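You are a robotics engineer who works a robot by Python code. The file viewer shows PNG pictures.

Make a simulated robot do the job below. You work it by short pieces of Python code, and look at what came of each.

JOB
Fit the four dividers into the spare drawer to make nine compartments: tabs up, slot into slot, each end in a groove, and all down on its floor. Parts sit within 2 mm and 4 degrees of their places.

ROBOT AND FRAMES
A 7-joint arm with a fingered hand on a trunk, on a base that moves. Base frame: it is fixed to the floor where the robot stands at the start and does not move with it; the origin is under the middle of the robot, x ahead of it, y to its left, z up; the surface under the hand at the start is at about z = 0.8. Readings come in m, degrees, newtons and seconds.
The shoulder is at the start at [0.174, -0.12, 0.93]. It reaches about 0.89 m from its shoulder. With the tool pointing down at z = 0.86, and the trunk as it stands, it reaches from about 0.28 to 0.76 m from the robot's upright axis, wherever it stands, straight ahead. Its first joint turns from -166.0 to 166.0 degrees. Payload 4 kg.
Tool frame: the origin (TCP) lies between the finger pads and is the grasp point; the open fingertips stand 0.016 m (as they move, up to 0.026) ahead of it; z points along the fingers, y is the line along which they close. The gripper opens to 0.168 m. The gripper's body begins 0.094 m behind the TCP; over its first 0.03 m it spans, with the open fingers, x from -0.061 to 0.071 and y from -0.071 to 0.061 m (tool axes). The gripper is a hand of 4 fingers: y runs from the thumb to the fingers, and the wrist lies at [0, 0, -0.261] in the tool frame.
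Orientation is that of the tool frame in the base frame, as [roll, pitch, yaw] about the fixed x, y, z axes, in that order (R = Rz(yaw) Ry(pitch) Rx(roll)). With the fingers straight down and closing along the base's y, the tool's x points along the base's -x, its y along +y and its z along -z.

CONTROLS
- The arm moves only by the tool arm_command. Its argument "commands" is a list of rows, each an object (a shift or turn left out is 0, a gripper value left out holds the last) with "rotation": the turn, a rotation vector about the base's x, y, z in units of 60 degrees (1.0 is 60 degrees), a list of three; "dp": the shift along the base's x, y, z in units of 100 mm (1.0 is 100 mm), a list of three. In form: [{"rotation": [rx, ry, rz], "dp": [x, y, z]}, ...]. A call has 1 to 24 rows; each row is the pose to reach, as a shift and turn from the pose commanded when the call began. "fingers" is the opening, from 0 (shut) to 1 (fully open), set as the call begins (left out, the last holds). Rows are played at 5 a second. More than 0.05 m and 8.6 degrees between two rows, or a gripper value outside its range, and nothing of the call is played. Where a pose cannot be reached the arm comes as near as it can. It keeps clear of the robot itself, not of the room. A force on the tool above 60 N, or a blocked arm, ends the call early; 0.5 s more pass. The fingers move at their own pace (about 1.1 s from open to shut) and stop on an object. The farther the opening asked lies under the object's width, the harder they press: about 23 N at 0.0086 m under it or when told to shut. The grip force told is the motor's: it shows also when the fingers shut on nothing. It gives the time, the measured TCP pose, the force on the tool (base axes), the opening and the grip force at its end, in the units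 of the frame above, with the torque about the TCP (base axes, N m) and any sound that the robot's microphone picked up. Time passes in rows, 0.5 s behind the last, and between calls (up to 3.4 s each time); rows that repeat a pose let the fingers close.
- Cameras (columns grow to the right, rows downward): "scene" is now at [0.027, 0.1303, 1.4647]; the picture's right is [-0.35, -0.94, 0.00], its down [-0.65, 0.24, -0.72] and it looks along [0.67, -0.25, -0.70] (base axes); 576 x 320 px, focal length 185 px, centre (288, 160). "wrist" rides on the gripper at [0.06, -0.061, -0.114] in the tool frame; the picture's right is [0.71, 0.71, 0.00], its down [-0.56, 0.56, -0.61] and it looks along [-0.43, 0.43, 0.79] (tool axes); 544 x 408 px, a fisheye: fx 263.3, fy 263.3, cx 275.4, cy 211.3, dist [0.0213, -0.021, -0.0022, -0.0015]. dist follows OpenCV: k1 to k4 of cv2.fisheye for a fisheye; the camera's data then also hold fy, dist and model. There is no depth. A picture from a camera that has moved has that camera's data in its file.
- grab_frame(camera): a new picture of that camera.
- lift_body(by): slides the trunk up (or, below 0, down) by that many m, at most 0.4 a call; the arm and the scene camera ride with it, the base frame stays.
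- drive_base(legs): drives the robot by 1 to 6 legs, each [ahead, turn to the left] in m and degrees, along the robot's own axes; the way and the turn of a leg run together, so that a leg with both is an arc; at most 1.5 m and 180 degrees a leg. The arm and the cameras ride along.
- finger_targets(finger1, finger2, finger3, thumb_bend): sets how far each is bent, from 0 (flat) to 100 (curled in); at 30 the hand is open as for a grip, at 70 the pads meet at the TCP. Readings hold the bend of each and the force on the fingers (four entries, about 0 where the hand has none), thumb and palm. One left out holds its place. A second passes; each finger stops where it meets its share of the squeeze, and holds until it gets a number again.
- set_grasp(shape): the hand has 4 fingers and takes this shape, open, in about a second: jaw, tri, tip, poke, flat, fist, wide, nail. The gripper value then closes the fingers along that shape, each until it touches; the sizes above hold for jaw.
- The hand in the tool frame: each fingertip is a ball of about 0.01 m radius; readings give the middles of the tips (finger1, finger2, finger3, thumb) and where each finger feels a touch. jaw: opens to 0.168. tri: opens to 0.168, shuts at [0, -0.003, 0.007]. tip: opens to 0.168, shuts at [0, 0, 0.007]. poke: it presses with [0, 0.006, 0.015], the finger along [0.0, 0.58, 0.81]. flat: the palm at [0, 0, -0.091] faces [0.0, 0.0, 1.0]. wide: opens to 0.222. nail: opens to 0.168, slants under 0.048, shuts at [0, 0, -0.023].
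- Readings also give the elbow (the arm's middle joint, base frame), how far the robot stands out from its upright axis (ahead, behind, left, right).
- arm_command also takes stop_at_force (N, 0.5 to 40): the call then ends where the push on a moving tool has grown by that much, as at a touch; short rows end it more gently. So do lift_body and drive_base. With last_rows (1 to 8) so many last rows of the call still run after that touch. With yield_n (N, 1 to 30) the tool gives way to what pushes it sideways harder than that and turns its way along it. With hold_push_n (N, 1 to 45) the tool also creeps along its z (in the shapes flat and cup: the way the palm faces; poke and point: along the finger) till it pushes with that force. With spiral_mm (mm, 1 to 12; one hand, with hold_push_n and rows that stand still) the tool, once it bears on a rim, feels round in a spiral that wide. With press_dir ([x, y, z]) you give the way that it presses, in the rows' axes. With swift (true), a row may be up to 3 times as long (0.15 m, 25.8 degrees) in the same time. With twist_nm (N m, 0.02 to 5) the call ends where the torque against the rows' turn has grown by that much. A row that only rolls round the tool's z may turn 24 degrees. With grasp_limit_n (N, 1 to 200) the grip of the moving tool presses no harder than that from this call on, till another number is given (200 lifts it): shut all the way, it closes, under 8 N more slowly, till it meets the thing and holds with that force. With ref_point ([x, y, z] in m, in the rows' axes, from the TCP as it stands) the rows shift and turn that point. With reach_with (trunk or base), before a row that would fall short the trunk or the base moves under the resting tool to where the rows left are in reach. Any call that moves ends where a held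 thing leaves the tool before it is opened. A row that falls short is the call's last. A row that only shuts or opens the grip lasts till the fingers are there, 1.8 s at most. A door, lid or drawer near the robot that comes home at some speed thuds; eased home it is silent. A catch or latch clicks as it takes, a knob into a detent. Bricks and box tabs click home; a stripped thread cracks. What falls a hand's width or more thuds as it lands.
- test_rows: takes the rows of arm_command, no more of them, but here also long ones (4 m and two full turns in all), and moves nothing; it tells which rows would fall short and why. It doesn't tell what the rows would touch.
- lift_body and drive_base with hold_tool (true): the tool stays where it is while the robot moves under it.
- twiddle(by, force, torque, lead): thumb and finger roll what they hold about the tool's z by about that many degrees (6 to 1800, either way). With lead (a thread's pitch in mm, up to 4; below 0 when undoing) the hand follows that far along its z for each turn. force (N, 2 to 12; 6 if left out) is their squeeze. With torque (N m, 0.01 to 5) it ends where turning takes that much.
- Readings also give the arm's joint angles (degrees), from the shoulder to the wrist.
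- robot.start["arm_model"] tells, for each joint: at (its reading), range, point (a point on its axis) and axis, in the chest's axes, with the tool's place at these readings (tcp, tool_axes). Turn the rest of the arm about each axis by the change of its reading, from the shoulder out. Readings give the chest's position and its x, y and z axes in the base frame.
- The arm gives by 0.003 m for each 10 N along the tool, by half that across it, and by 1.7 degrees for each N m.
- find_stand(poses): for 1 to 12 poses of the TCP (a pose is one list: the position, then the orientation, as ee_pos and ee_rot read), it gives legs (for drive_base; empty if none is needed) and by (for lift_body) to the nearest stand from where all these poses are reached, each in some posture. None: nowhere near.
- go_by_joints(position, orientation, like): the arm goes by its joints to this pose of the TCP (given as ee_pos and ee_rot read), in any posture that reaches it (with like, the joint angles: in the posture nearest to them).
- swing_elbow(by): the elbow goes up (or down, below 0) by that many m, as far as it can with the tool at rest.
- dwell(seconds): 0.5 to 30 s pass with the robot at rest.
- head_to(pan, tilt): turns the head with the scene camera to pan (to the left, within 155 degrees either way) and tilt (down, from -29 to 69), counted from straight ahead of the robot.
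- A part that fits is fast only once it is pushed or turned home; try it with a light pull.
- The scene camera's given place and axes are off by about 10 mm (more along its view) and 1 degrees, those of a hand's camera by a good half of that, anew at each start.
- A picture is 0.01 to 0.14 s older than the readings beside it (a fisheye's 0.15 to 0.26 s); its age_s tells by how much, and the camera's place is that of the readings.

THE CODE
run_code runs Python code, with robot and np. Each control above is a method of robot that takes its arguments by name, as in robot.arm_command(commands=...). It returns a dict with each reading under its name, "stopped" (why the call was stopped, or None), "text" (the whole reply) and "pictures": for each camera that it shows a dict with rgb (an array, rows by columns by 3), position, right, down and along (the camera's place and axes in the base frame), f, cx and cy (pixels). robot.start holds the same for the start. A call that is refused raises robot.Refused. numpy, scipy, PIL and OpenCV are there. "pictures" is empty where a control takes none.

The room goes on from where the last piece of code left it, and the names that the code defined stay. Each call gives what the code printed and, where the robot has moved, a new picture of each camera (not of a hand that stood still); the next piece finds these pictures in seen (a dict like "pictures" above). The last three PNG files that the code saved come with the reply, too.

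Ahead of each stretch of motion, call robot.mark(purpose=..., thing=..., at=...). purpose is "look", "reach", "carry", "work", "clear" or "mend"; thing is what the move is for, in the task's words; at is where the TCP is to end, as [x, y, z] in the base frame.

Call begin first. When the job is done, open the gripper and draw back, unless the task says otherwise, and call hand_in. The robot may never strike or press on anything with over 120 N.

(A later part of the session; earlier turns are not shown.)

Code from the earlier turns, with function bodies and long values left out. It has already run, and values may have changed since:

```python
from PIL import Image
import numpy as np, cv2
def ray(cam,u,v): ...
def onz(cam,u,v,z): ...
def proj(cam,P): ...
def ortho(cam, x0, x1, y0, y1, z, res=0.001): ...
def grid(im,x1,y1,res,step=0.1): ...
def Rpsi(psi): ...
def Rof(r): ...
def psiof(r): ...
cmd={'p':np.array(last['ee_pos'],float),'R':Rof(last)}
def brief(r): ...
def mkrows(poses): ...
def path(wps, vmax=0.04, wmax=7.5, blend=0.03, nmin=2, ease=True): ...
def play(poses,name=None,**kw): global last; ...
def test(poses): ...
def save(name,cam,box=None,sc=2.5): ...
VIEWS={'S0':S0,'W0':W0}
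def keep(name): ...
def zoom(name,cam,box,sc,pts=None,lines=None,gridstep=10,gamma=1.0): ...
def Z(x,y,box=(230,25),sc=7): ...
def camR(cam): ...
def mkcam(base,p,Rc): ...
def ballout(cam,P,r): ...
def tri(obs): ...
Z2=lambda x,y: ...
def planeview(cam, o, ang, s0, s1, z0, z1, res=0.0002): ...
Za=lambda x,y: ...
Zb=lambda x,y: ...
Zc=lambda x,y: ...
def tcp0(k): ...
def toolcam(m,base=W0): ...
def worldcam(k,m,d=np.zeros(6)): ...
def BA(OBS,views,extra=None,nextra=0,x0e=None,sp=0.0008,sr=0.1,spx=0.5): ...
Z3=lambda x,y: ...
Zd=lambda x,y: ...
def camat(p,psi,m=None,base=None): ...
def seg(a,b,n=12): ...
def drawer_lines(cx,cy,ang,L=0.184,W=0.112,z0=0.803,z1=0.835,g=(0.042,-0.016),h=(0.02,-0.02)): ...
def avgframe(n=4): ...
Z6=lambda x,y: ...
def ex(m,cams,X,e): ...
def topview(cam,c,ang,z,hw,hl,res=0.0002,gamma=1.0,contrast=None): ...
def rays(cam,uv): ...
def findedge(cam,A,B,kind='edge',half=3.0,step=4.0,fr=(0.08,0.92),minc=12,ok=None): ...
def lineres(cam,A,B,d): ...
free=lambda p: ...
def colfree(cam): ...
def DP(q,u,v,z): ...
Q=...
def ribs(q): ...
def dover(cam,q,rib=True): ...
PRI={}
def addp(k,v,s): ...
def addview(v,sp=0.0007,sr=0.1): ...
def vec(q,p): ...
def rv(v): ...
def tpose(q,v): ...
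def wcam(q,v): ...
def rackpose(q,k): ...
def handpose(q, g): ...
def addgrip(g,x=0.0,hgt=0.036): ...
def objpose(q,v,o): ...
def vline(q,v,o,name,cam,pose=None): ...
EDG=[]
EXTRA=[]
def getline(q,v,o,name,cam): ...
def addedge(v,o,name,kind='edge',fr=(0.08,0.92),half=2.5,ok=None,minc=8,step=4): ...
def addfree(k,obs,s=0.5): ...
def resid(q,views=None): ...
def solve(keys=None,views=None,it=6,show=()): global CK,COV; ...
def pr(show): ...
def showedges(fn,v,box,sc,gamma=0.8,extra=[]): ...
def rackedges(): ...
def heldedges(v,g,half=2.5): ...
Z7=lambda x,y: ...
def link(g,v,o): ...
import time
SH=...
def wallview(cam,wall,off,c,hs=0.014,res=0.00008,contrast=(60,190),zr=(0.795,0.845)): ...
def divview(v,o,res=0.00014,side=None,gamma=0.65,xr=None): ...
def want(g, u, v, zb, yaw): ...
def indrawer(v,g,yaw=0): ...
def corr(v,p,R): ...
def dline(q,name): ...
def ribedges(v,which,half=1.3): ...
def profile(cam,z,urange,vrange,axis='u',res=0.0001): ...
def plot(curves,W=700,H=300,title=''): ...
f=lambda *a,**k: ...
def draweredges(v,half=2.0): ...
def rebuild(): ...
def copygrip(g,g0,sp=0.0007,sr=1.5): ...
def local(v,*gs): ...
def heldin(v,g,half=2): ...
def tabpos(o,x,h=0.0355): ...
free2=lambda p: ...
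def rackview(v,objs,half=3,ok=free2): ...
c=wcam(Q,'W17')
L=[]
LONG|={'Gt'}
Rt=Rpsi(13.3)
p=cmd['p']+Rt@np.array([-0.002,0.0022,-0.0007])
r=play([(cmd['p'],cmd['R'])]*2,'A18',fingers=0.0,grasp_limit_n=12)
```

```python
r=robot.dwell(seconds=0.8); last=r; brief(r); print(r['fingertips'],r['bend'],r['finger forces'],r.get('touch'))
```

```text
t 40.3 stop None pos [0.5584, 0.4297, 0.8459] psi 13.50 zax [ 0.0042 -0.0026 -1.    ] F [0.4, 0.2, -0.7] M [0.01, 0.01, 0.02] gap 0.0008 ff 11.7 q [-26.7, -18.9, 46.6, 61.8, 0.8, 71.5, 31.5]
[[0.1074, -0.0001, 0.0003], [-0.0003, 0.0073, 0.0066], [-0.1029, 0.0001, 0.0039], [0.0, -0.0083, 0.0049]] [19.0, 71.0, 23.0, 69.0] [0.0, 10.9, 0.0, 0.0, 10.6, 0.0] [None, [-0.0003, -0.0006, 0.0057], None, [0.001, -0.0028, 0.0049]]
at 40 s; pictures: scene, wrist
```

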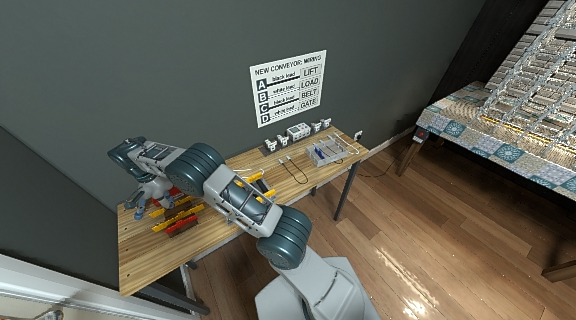

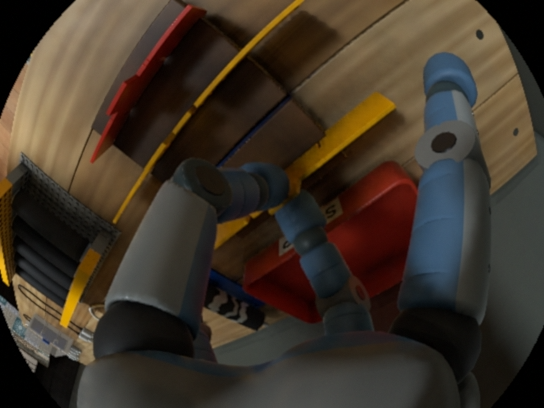

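```python
robot.mark(purpose='reach',thing='far long yellow divider',at=[0.5584,0.4297,0.846])
r=robot.finger_targets(finger1=3,finger3=3); last=r
print(r['text'])
```

```text
time_s: 41.2
ee_pos: [0.5583, 0.4297, 0.8459]
ee_rot: [179.8, 0.2, 103.5]
contact_force: [1.6, 0.8, 0.1]
mean force: [0.55, -0.29, 0.11]
moment: [0.0, -0.04, 0.0]
finger_gap: 0.0992
finger_force: 10.3
shape: fingers
bend: [14.0, 71.0, 15.0, 69.0]
finger forces: [0.0, 10.5, 0.1, 0.1, 10.4, 0.0]
fingertips: [[0.1137, -0.0001, -0.0037], [-0.0003, 0.0073, 0.0066], [-0.1117, 0.0, -0.003], [-0.0004, -0.0086, 0.0054]]
touch: [-, [-0.0002, -0.0001, 0.0062], -, [0.0, -0.0018, 0.0062]]
joint angles: [-26.7, -18.9, 46.6, 61.8, 0.7, 71.5, 31.5]
elbow: [0.3596, 0.2292, 1.1615]
trunk travel left (down, up): [-0.494, 0.096]
robot x, y, heading: [0.0005, -0.0019, 0.0]
stands out: [0.618, 0.255, 0.555, 0.267]
chest position: [0.0016, 0.0008, 1.0089]
chest axes: [[1.0, 0.0, -0.0001], [0.0, 1.0, -0.0002], [0.0001, 0.0002, 1.0]]
head pan, tilt: [-20.6, 44.0]
at 41 s; pictures: scene, wrist
```

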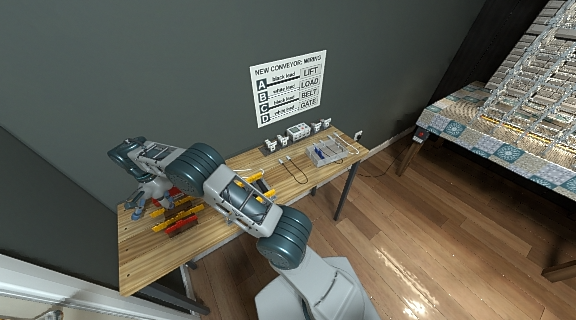

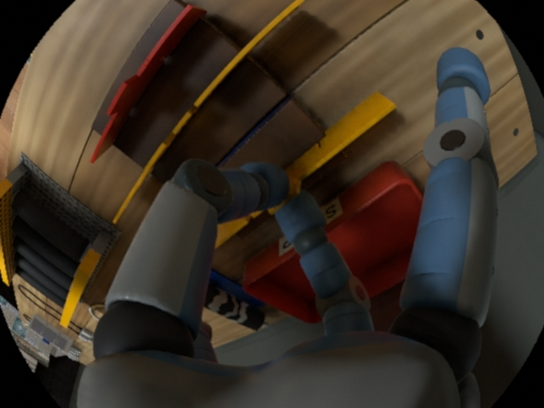

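```python
keep('18'); VIEWS['W18']=avgframe(3)
robot.mark(purpose='carry',thing='far long yellow divider',at=[0.639,-0.291,0.845])
p=cmd['p'].copy()
r=play([(p+[0,0,z],cmd['R']) for z in (0.003,0.009,0.02,0.036,0.052,0.062)],'A19')
print(r['shape'],r['fingertips'],r.get('touch'),r['finger forces'])
keep('19'); VIEWS['W19']=avgframe(4); addview('W19')
a=zoom(None,VIEWS['W18'],(190,80,410,260),4.5,gamma=0.65); b=zoom(None,VIEWS['W19'],(190,80,410,260),4.5,gamma=0.65)
Image.fromarray(np.vstack([a,b])).save('w.png')
```

```text
t 42.9 stop None pos [0.5579, 0.4307, 0.9077] psi 13.50 zax [ 0.0042 -0.0026 -1.    ] F [0.1, -1.0, 0.0] M [0.01, 0.01, 0.01] gap 0.1004 ff 10.1 q [-28.8, -16.3, 44.1, 53.8, 1.5, 82.0, 30.1]
fingers [[0.115, -0.0004, -0.0045], [-0.0003, 0.0073, 0.0066], [-0.1127, 0.0001, -0.0032], [-0.0004, -0.0086, 0.0054]] [None, [0.0007, 0.0001, 0.0064], None, [0.0002, -0.0014, 0.006]] [0.0, 10.4, 0.0, 0.1, 10.4, 0.1]
at 43 s; pictures: scene, wrist, w.png
```

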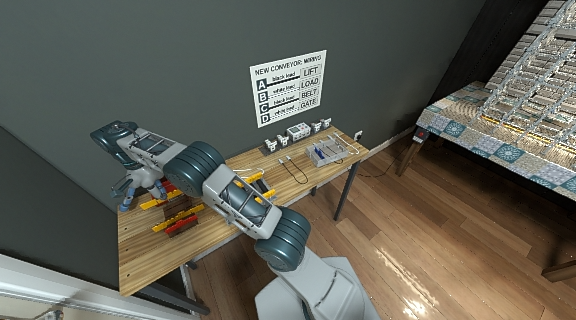

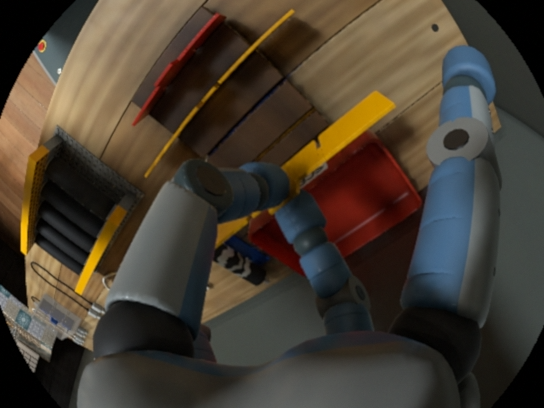

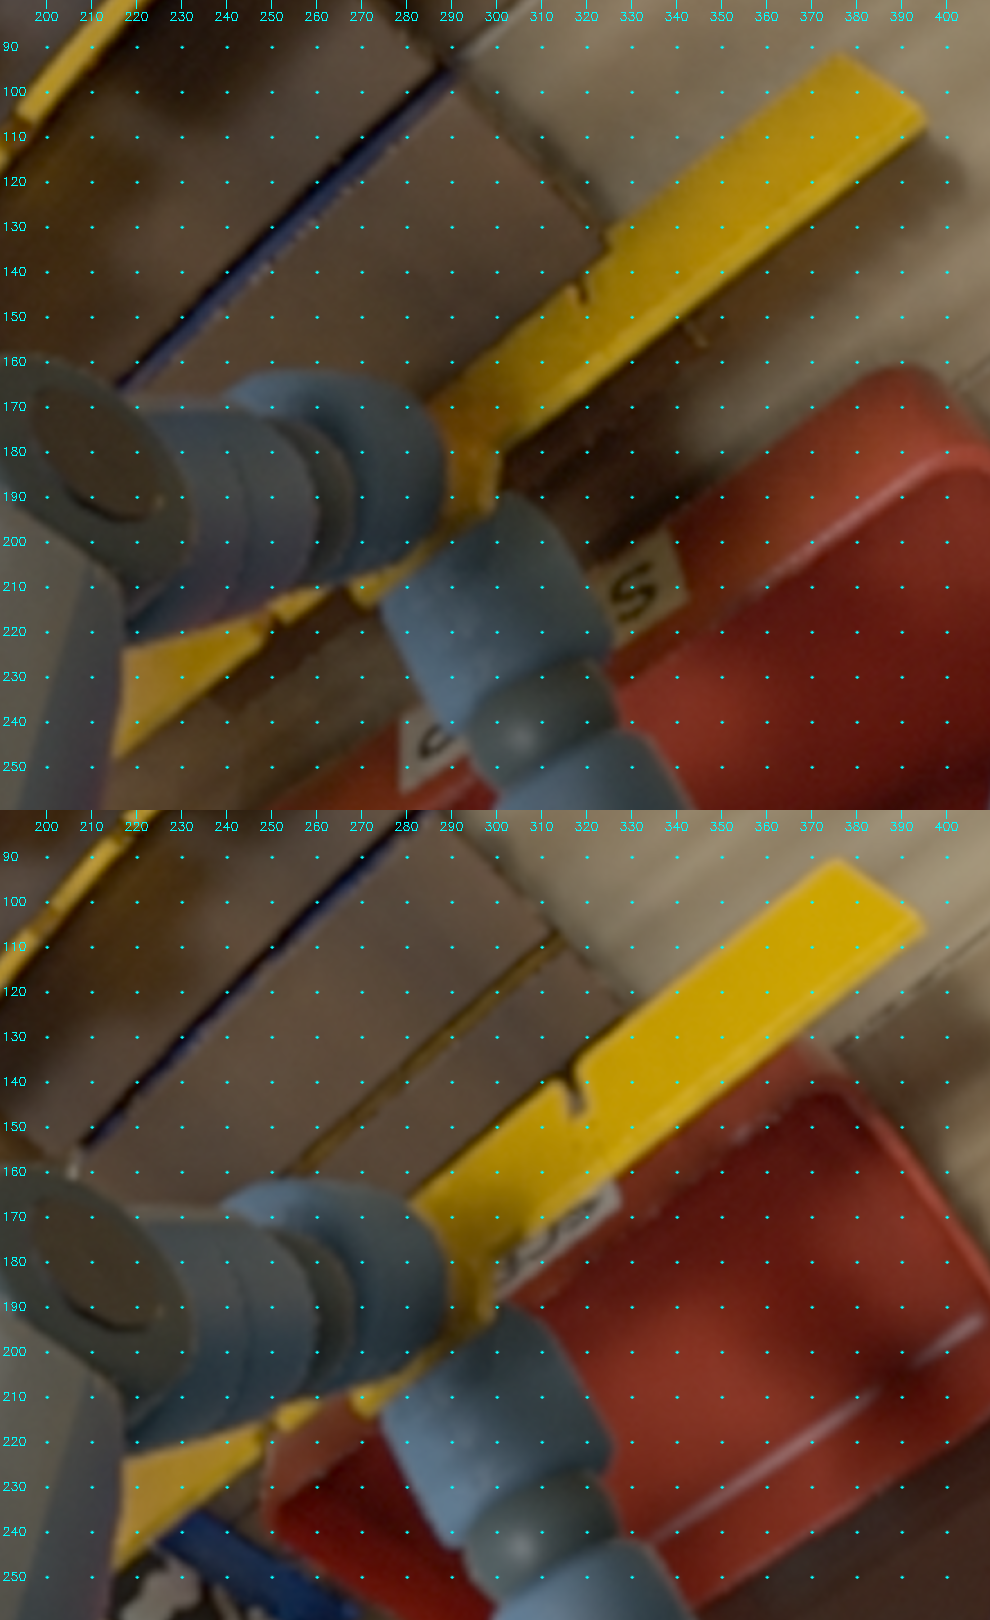

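```python
r=robot.finger_targets(finger1=0,finger3=0); last=r; brief(r)
print(r['shape'],r['bend'],r['fingertips'],r.get('touch'),r['finger forces'])
keep('20'); VIEWS['W20']=avgframe(4); addview('W20')
addgrip('Gy2',-0.010,0.0363)
def heldlong(v,g,half=2.5):
    EDG[:]=[e_ for e_ in EDG if not(e_['v']==v and e_['o']==g)]
    return [addedge(v,g,'top',fr=(0.02,0.34),half=half),addedge(v,g,'top',fr=(0.66,0.85),half=half,ok=free),addedge(v,g,'bot',fr=(0.02,0.22),half=half),addedge(v,g,'bot',fr=(0.32,0.43),half=half,ok=free),addedge(v,g,'e+',fr=(0.12,0.88),half=half,step=3)]
for h_ in (4,2):
    print(heldlong('W20','Gy2',h_)); solve(local('Gy2'),['W20'],show=local('Gy2'))
showedges('a.png','W20',(190,80,410,270),6,gamma=0.7);
```

```text
t 43.8 stop None pos [0.5578, 0.4307, 0.9077] psi 13.50 zax [ 0.0042 -0.0026 -1.    ] F [-0.3, 0.6, -0.3] M [0.01, 0.02, 0.03] gap 0.105 ff 10.0 q [-28.8, -16.3, 44.2, 53.7, 1.7, 82.0, 30.1]
fingers [9.0, 71.0, 10.0, 69.0] [[0.1185, 0.0003, -0.0084], [-0.0003, 0.0073, 0.0066], [-0.1189, -0.0004, -0.0068], [-0.0004, -0.0086, 0.0054]] [None, [-0.0004, 0.0, 0.0058], None, [0.0003, -0.001, 0.0058]] [0.0, 10.3, 0.0, 0.0, 10.5, 0.1]
[26, 5, 14, 6, 5]
rms 0.469 n 78 prior chi2 0.6
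Gy2_0=-9.47(0.52)  Gy2_1=-0.02(0.49)  Gy2_2=37.69(0.94)  Gy2_3=-0.55(0.34)  Gy2_4=0.22(0.73)  Gy2_5=0.65(0.36)
[26, 5, 14, 7, 5]
rms 0.319 n 79 prior chi2 0.5
Gy2_0=-9.62(0.49)  Gy2_1=-0.01(0.49)  Gy2_2=37.76(0.94)  Gy2_3=-0.58(0.34)  Gy2_4=0.52(0.72)  Gy2_5=0.52(0.36)
at 44 s; pictures: scene, wrist, a.png
```

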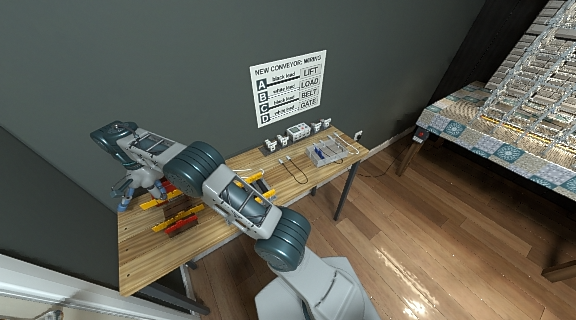

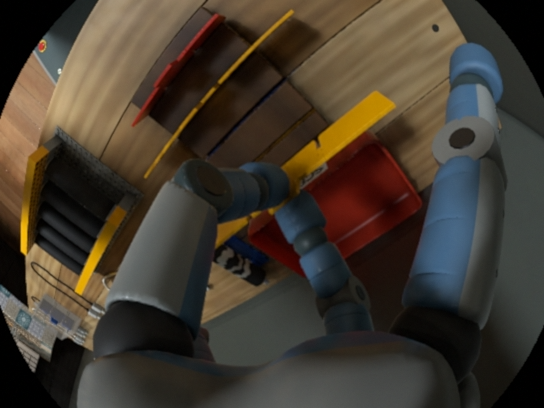

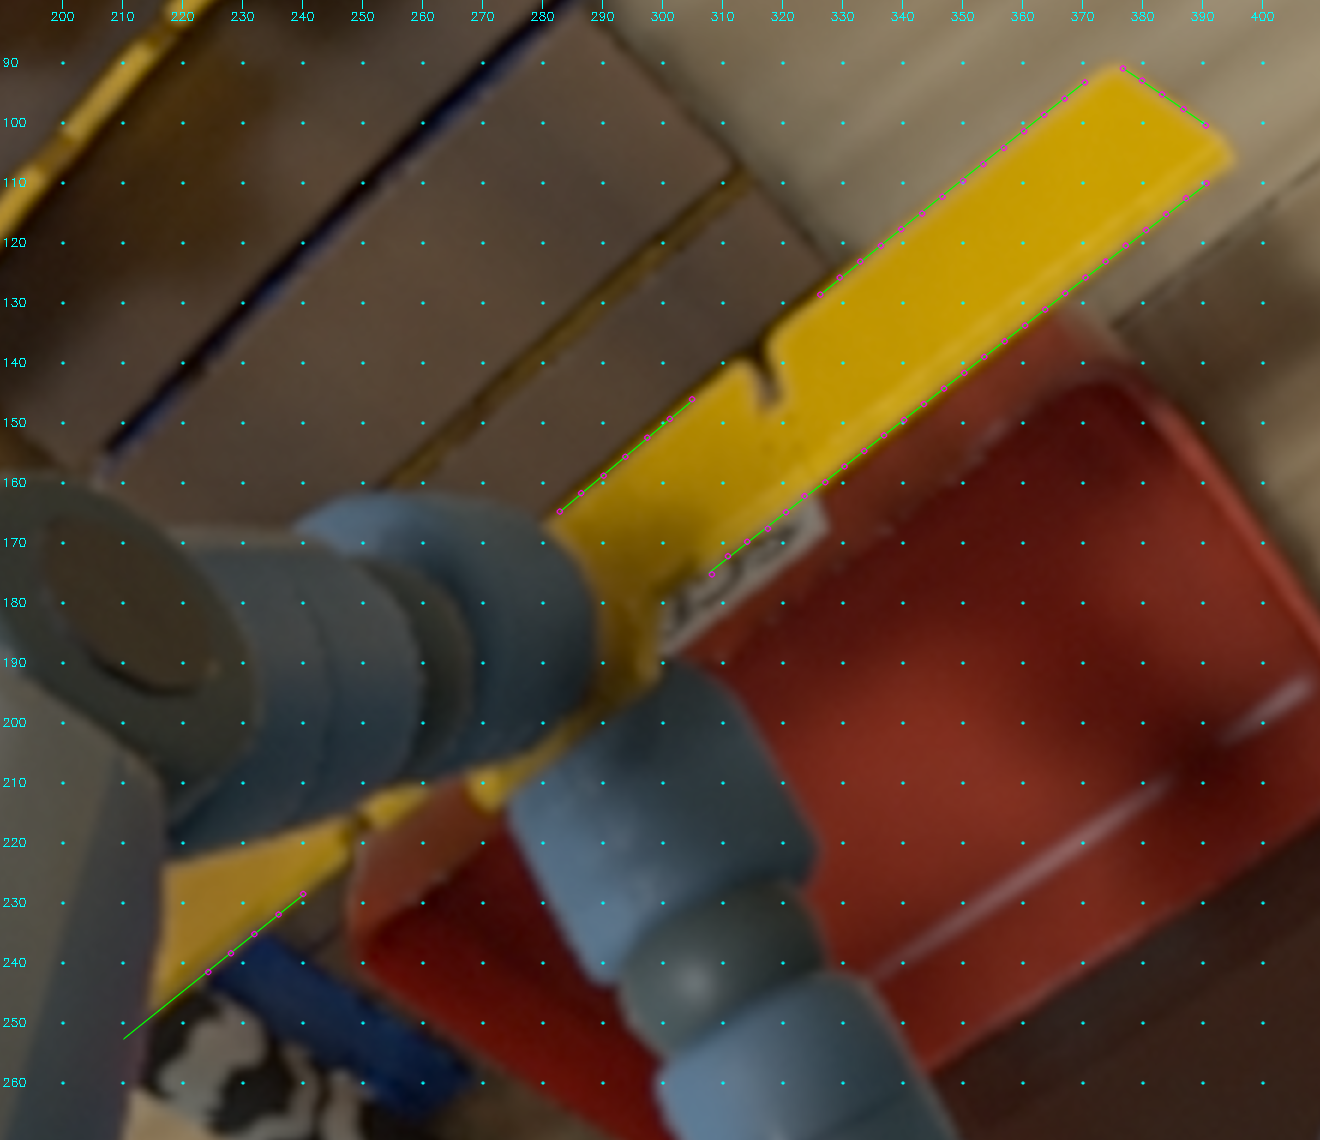

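```python
def levelink(v,g):
    def f(q):
        p,R=objpose(q,v,g); return np.array([(p[2]-q['zb'])/0.0004,R[2,0]/np.radians(0.12)])
    EXTRA.append(f)
addview('W18'); LONG|={'Gy2r'}; copygrip('Gy2r','Gy2',0.0003,0.25); PRI['Gy2_1']=(-0.0006,0.0004)
print([addedge('W18','Gy2r','top',fr=(0.02,0.34),half=2),addedge('W18','Gy2r','top',fr=(0.66,0.85),half=2,ok=free),addedge('W18','Gy2r','bot',fr=(0.02,0.2),half=2),addedge('W18','Gy2r','e+',fr=(0.12,0.88),half=2,step=3)])
levelink('W18','Gy2r')
solve(local('W18','Gy2','Gy2r'),['W18','W20'],show=local('Gy2','Gy2r'))
Image.fromarray(divview('W20','Gy2',side=0)).save('a.png')
pw,Rw=want('Gy2',Q['h'],0,Q['zf']+0.085,90); print(pw,Rw.round(3))
ps=path([((0.565,0.34,0.955),12),((0.622,-0.18,0.965),6),(pw,Rw)],vmax=0.04,blend=0.05); print(len(ps))
r=play(ps,'A20'); print(r['fingertips'],r.get('touch'),r['finger forces'])
keep('21'); VIEWS['W21']=avgframe(6); addview('W21')
c=wcam(Q,'W21'); zoom('w.png',c,(130,40,430,320),5,lines=dover(c,Q));
```

```text
[26, 6, 12, 5]
rms 0.364 n 136 prior chi2 1.1
Gy2_0=-9.59(0.21)  Gy2_1=-0.76(0.29)  Gy2_2=36.39(0.58)  Gy2_3=-0.96(0.25)  Gy2_4=0.15(0.25)  Gy2_5=0.70(0.14)  Gy2r_0=-9.56(0.18)  Gy2r_1=-0.76(0.29)  Gy2r_2=36.36(0.57)  Gy2r_3=-1.59(0.31)  Gy2r_4=0.16(0.15)  Gy2r_5=0.95(0.12)
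[ 0.64040755 -0.29187869  0.92934575] [[-0.084  0.996 -0.017]
 [ 0.996  0.084 -0.004]
 [-0.002 -0.017 -1.   ]]
21
t 48.5 stop None pos [0.6399, -0.2914, 0.9291] psi 5.30 zax [-0.019  -0.0035 -0.9998] F [-0.1, -0.3, 0.3] M [-0.01, -0.01, 0.0] gap 0.1061 ff 10.5 q [29.0, -4.8, 41.0, 54.6, 8.8, 85.2, -38.1]
[[0.1201, 0.0002, -0.0092], [-0.0003, 0.0073, 0.0066], [-0.1189, -0.0004, -0.0068], [-0.0004, -0.0086, 0.0054]] [None, [-0.0004, 0.0003, 0.0059], None, [0.0, -0.0019, 0.0063]] [0.1, 10.3, 0.1, 0.0, 10.2, 0.0]
at 49 s; pictures: scene, wrist, a.png, w.png
```

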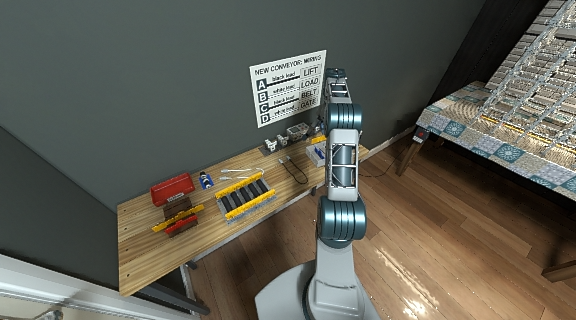

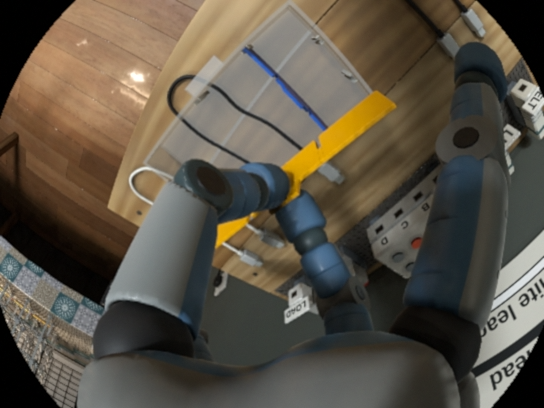

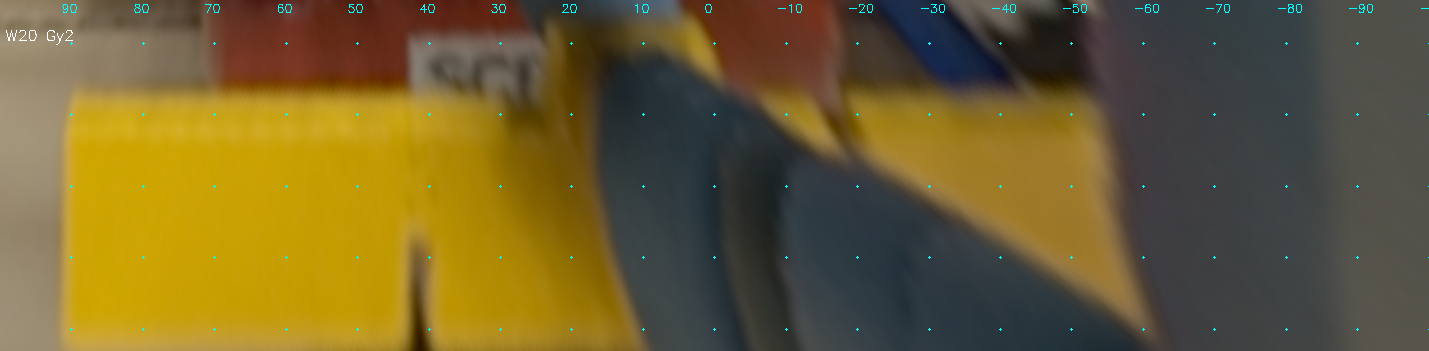

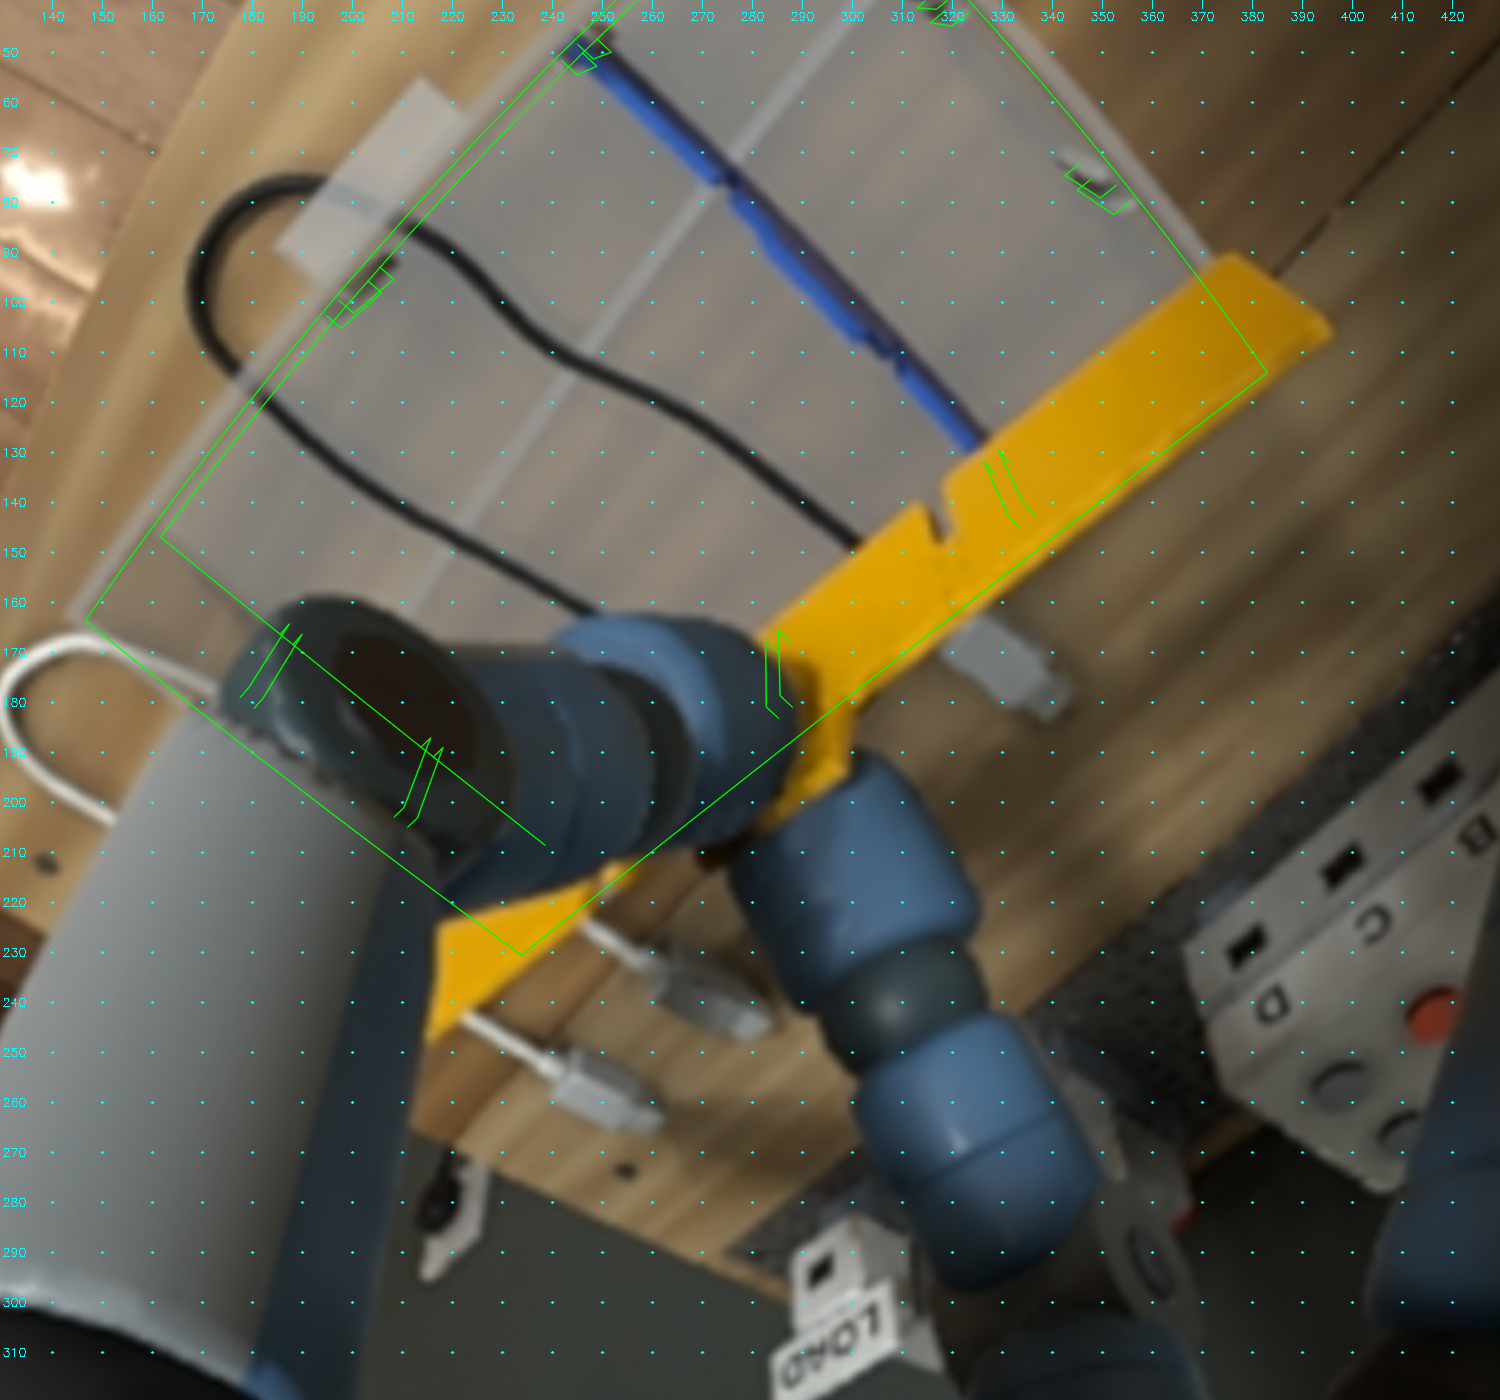

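```python
PYAW={'Pb':0,'Py2':90,'Py1':90,'Pr':0}
def addplace(o,u,v):
    for i,(x,s) in enumerate(((u,0.0006),(v,0.0004),(0,0.001),(0,np.radians(1)),(0,np.radians(0.5)),(0,np.radians(0.3)))): addp('%s_%d'%(o,i),x,s)
def placepose(q,o):
    d=vec(q,o+'_'); return DP(q,d[0],d[1],q['zf']+d[2]),rv([0,0,q['dang']+np.radians(PYAW[o])])@rv(d[3:])
addplace('Pb',0,0.0421)
def colfree2(cam,base):
    im=cam['rgb'].astype(np.float32); R_,G_,B_=im[...,0],im[...,1],im[...,2]
    bad=((B_>R_*1.4+8)|((R_>B_*3.5+35))|(R_>G_*2+15)|(im.max(2)<45)).astype(np.uint8)
    bad=cv2.dilate(bad,np.ones((7,7),np.uint8))
    return lambda p: base(p) and bad[int(round(p[1])),int(round(p[0]))]==0
def noyellow(cam,base):
    im=cam['rgb'].astype(np.float32); bad=cv2.dilate(((im[...,0]>im[...,2]*3.5+35)|(im[...,0]>im[...,1]*2+15)).astype(np.uint8),np.ones((7,7),np.uint8))
    return lambda p: base(p) and bad[int(round(p[1])),int(round(p[0]))]==0
def dropview(v,objs=None): EDG[:]=[e_ for e_ in EDG if not(e_['v']==v and (objs is None or e_['o'] in objs))]
def longview(v,half=2.0,base=free):
    dropview(v,('D','Pb')); ok=colfree2(VIEWS[v],base); ny=noyellow(VIEWS[v],base)
    n=[addedge(v,'D','nearout','edge',fr=(0.03,0.4),half=half,ok=ok,minc=5,step=5),addedge(v,'D','nearout','edge',fr=(0.62,0.97),half=half,ok=ok,minc=5,step=5),
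       addedge(v,'D','leftout','edge',fr=(0.03,0.97),half=half,ok=ok,minc=6,step=5),addedge(v,'D','right','ridge',fr=(0.03,0.97),half=half,ok=ok,minc=5,step=4),
       addedge(v,'D','rightfl','edge',fr=(0.03,0.97),half=half,ok=ok,minc=3,step=4),addedge(v,'D','far','ridge',fr=(0.03,0.97),half=half,ok=ok,minc=6,step=5)]
    if half<=2: n+=[addedge(v,'D','leftin','edge',fr=(0.03,0.97),half=1.5,ok=ok,minc=4,step=5)]
    for fr in ((0.06,0.27),(0.73,0.94)): n+=[addedge(v,'Pb','top',fr=fr,half=half,ok=ny),addedge(v,'Pb','bot',fr=fr,half=half,ok=ny)]
    return n
def blueview(v,half,base):
    dropview(v,('D','Pb')); ok=colfree2(VIEWS[v],base); ny=noyellow(VIEWS[v],base)
    n=[addedge(v,'D',nm,k,fr=(0.03,0.97),half=h_,ok=ok,minc=mc,step=5) for nm,k,mc,h_ in (('farout','edge',8,half),('right','ridge',6,half),('near','ridge',6,half),('leftin','edge',5,min(half,1.5)),('rightfl','edge',4,half),('nearfl','edge',5,half))]
    return n
for h_ in (3.5,2):
    print(longview('W21',h_),heldlong('W21','Gy2',2)); 
    print(blueview('W12',h_,free2),[addedge('W12','Pb',nm,fr=(0.06,0.27),half=h_) for nm in ('top','bot')],addedge('W12','Pb','bot',fr=(0.38,0.6),half=h_))
    solve(local('W21','Pb','W12'),['W21','W12'],show=local('W21','Pb','W12'))
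showedges('a.png','W21',(130,0,430,260),5);
```

```text
[15, 12, 20, 6, 6, 0, 3, 4, 7, 6] [26, 5, 14, 7, 5]
[28, 9, 15, 22, 7, 7] [4, 6] 6
rms 1.397 n 270 prior chi2 10.8
W21_0=-1.19(0.21)  W21_1=-0.74(0.22)  W21_2=-0.31(0.33)  W21_3=0.00(0.09)  W21_4=0.04(0.10)  W21_5=0.02(0.08)  Pb_0=-0.00(0.60)  Pb_1=42.58(0.18)  Pb_2=-1.57(0.60)  Pb_3=-0.95(0.27)  Pb_4=0.09(0.45)  Pb_5=0.08(0.14)  W12_0=-0.22(0.22)  W12_1=0.18(0.19)  W12_2=-0.78(0.33)  W12_3=0.03(0.08)  W12_4=0.00(0.09)  W12_5=-0.00(0.08)
[16, 10, 19, 5, 5, 0, 18, 3, 4, 7, 6] [26, 5, 14, 7, 5]
[27, 9, 16, 23, 8, 7] [6, 6] 6
rms 0.614 n 288 prior chi2 14.0
W21_0=-1.49(0.19)  W21_1=-0.86(0.20)  W21_2=-0.41(0.31)  W21_3=-0.01(0.09)  W21_4=0.05(0.10)  W21_5=-0.08(0.07)  Pb_0=-0.00(0.60)  Pb_1=42.51(0.16)  Pb_2=-1.77(0.58)  Pb_3=-0.94(0.27)  Pb_4=0.13(0.45)  Pb_5=0.02(0.14)  W12_0=-0.23(0.22)  W12_1=0.18(0.19)  W12_2=-0.80(0.33)  W12_3=0.03(0.08)  W12_4=-0.01(0.09)  W12_5=-0.00(0.08)
at 49 s; pictures: a.png
```

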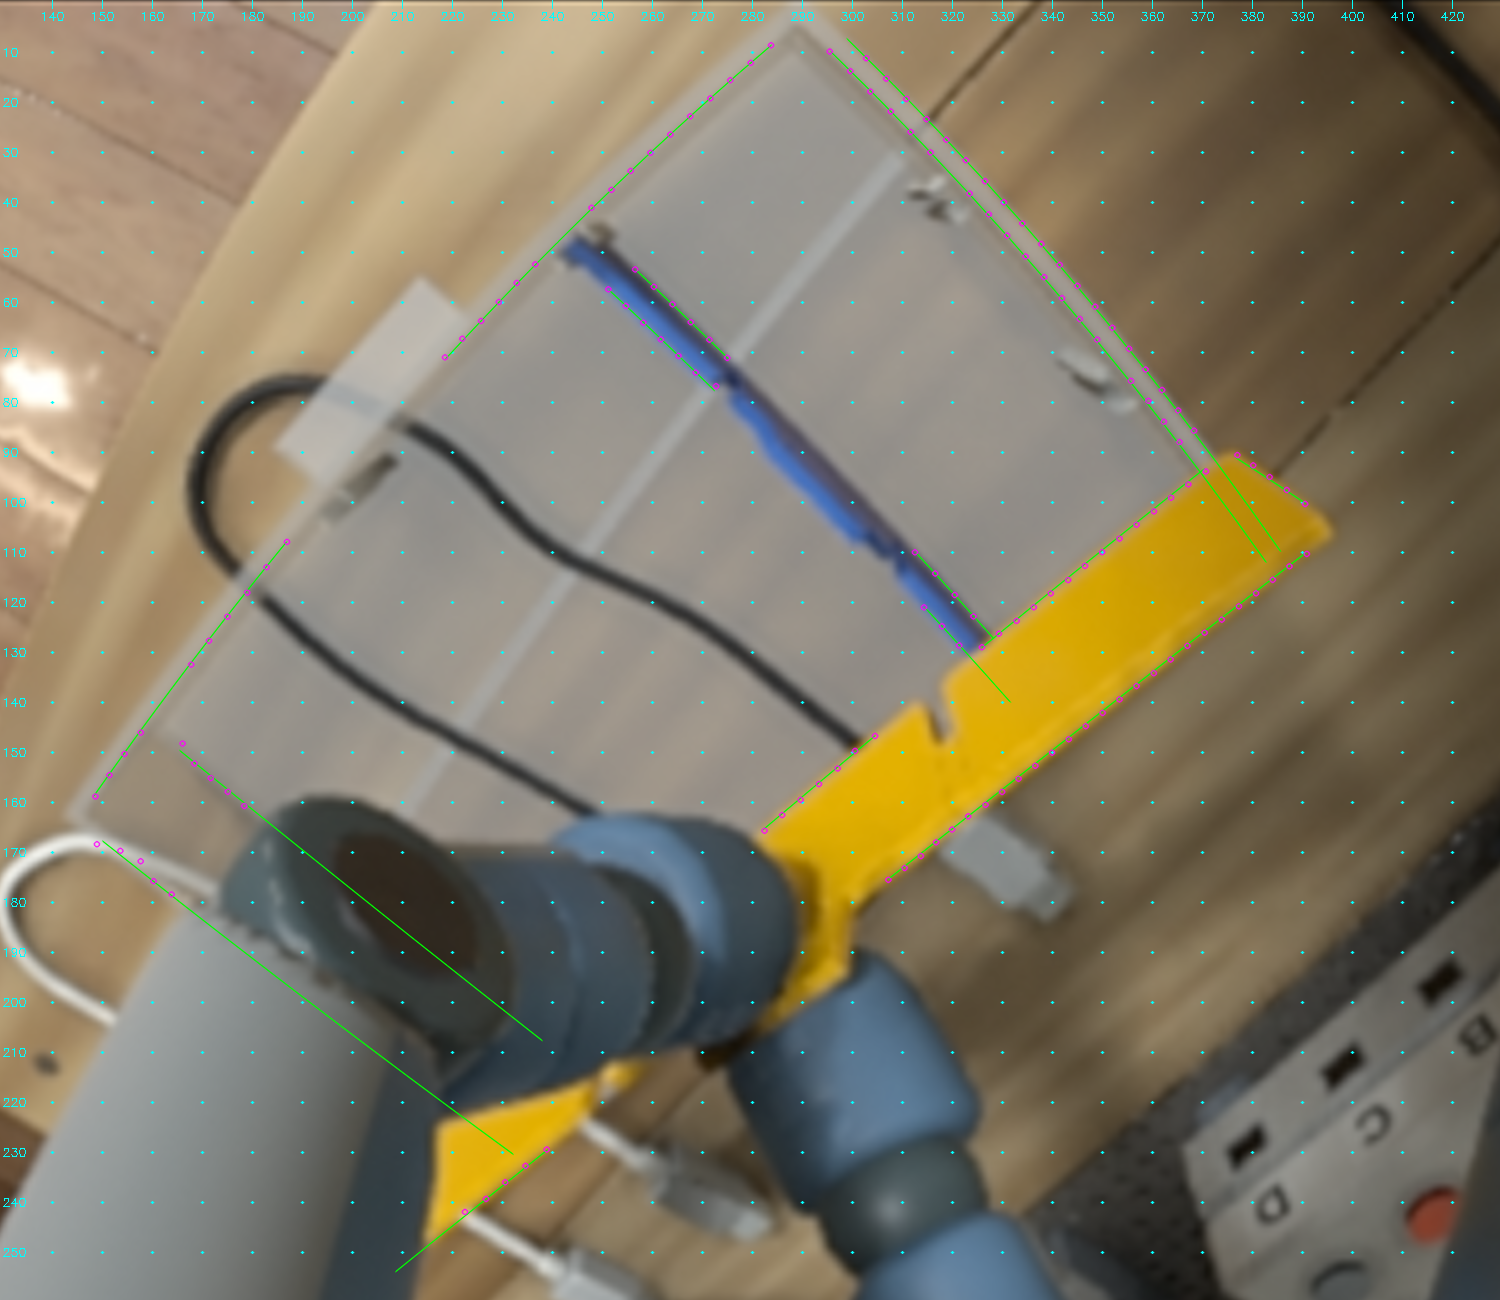

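```python
c=wcam(Q,'W21')
Image.fromarray(topview(c,(Q['dx'],Q['dy']),np.degrees(Q['dang']),Q['zr'],(-0.07,0.045),(-0.105,0.105),0.00014,contrast=(70,180))).save('a.png')
A=plot([f(c,Q['zr'],(-0.064,-0.048),vr) for vr in ((0.055,0.085),(0.018,0.035),(-0.08,-0.05))],title='near')
B=plot([f(c,Q['zr'],ur,(0.084,0.1),axis='v') for ur in ((-0.05,-0.03),(-0.012,0.008),(0.025,0.035))],title='left')
Image.fromarray(np.hstack([A,B])).save('b.png')
```

```text
at 49 s; pictures: a.png, b.png
```

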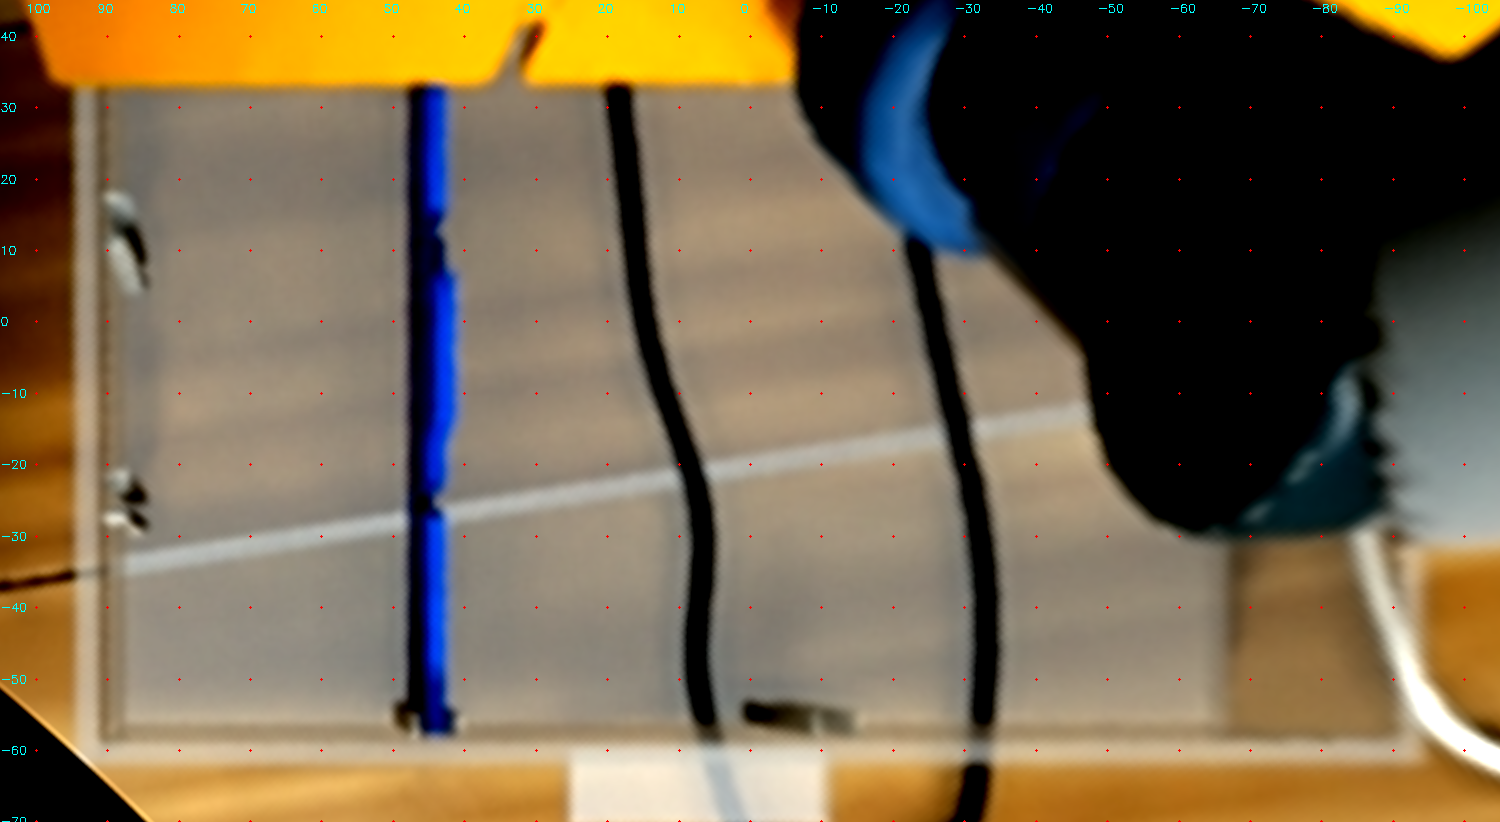

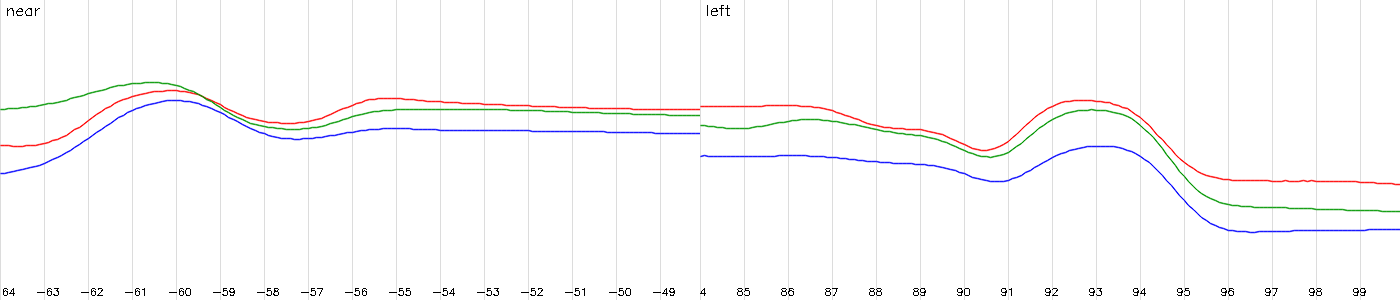

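```python
def longview(v,half=2.0,base=free,blue=True):
    dropview(v,('D','Pb')); ok=colfree2(VIEWS[v],base); ny=noyellow(VIEWS[v],base)
    n=[addedge(v,'D','near','ridge',fr=(0.03,0.36),half=half,ok=ok,minc=5,step=5),addedge(v,'D','near','ridge',fr=(0.58,0.97),half=half,ok=ok,minc=5,step=5),
       addedge(v,'D','left','ridge',fr=(0.03,0.97),half=half,ok=ok,minc=6,step=5),addedge(v,'D','right','ridge',fr=(0.03,0.97),half=half,ok=ok,minc=5,step=4),
       addedge(v,'D','rightfl','edge',fr=(0.03,0.97),half=half,ok=ok,minc=3,step=4),addedge(v,'D','far','ridge',fr=(0.03,0.97),half=half,ok=ok,minc=6,step=5)]
    if half<=2: n+=[addedge(v,'D','leftout','edge',fr=(0.03,0.97),half=1.5,ok=ok,minc=6,step=5),addedge(v,'D','nearin','edge',fr=(0.03,0.97),half=1.2,ok=ok,minc=6,step=5)]
    if blue:
        for fr in ((0.06,0.27),(0.73,0.94)): n+=[addedge(v,'Pb','top',fr=fr,half=half,ok=ny),addedge(v,'Pb','bot',fr=fr,half=half,ok=ny)]
    return n
Q['W21_0']+=0.0028
for h_ in (3,2):
    print(longview('W21',h_)); solve(local('W21','Pb'),['W21','W12'],show=local('W21','Pb'))
for v in ('W10','W11'): dropview(v)
for v in ('W14','W15','W16'): dropview(v)
EXTRA.append(lambda q:q['Pb_2']/0.0005)
t=time.time(); solve(it=4,show=SH+['cl','g1','g2','h']+local('W21','Pb','Gy2')); print(time.time()-t)
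indrawer('W21','Gy2',90)
c=wcam(Q,'W21'); showedges('a.png','W21',(130,0,430,260),5,extra=[proj(c,l) for l in ribs(Q)])
Image.fromarray(topview(c,(Q['dx'],Q['dy']),np.degrees(Q['dang']),Q['zf']+0.028,(-0.065,0.045),(0.03,0.1),0.0001,contrast=(70,180))).save('b.png')
```

```text
[15, 13, 20, 6, 6, 0, 0, 4, 1, 6]
rms 0.737 n 266 prior chi2 10.7
W21_0=1.28(0.19)  W21_1=-0.73(0.22)  W21_2=-0.52(0.33)  W21_3=-0.00(0.09)  W21_4=-0.04(0.10)  W21_5=-0.06(0.07)  Pb_0=-0.00(0.60)  Pb_1=42.45(0.18)  Pb_2=-1.85(0.57)  Pb_3=-0.96(0.35)  Pb_4=0.13(0.45)  Pb_5=0.05(0.16)
[15, 13, 20, 4, 6, 0, 20, 37, 3, 4, 7, 6]
rms 0.547 n 330 prior chi2 11.2
W21_0=1.33(0.18)  W21_1=-0.70(0.20)  W21_2=-0.46(0.29)  W21_3=-0.01(0.09)  W21_4=-0.04(0.10)  W21_5=-0.08(0.07)  Pb_0=-0.00(0.60)  Pb_1=42.45(0.16)  Pb_2=-1.91(0.51)  Pb_3=-0.89(0.26)  Pb_4=0.16(0.45)  Pb_5=0.01(0.14)
rms 0.519 n 1725 prior chi2 28.9
m0=-2.09(0.72)  m1=-1.44(0.51)  m2=-0.02(1.72)  m3=0.08(0.12)  m4=-0.23(0.12)  m5=-0.07(0.13)  dx=619.45(0.53)  dy=-303.20(0.51)  dang=4.26(0.15)  hw=55.67(0.26)  hl=91.07(0.38)  wt=3.11(0.08)  zr=841.16(1.68)  zf=802.63(1.73)  Ls=54.73(0.26)  Ll=90.24(0.39)  H=29.58(0.37)  T=2.77(0.10)  zb=804.12(1.70)  Gb_0=0.18(0.60)  Gb_1=0.15(0.34)  Gb_2=36.02(1.66)  Gb_3=1.82(0.31)  Gb_4=-0.06(0.30)  Gb_5=0.16(0.21)  cl=0.82(0.29)  g1=42.10(0.24)  g2=-16.30(0.30)  h=20.16(0.11)  W21_0=0.20(0.60)  W21_1=-0.07(0.57)  W21_2=-0.24(0.50)  W21_3=0.01(0.10)  W21_4=0.01(0.10)  W21_5=-0.06(0.07)  Pb_0=-0.00(0.60)  Pb_1=42.40(0.22)  Pb_2=-1.28(0.52)  Pb_3=-0.78(0.33)  Pb_4=0.19(0.45)  Pb_5=0.01(0.14)  Gy2_0=-10.43(0.61)  Gy2_1=-0.60(0.33)  Gy2_2=35.91(1.77)  Gy2_3=-0.84(0.33)  Gy2_4=0.25(0.25)  Gy2_5=0.66(0.20)
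23.5020592212677
W21 Gy2 in drawer u,v,z mm [20.57 -0.21 84.7 ] rot about u,v,z deg [0.08 0.33 0.28]
at 49 s; pictures: a.png, b.png
```

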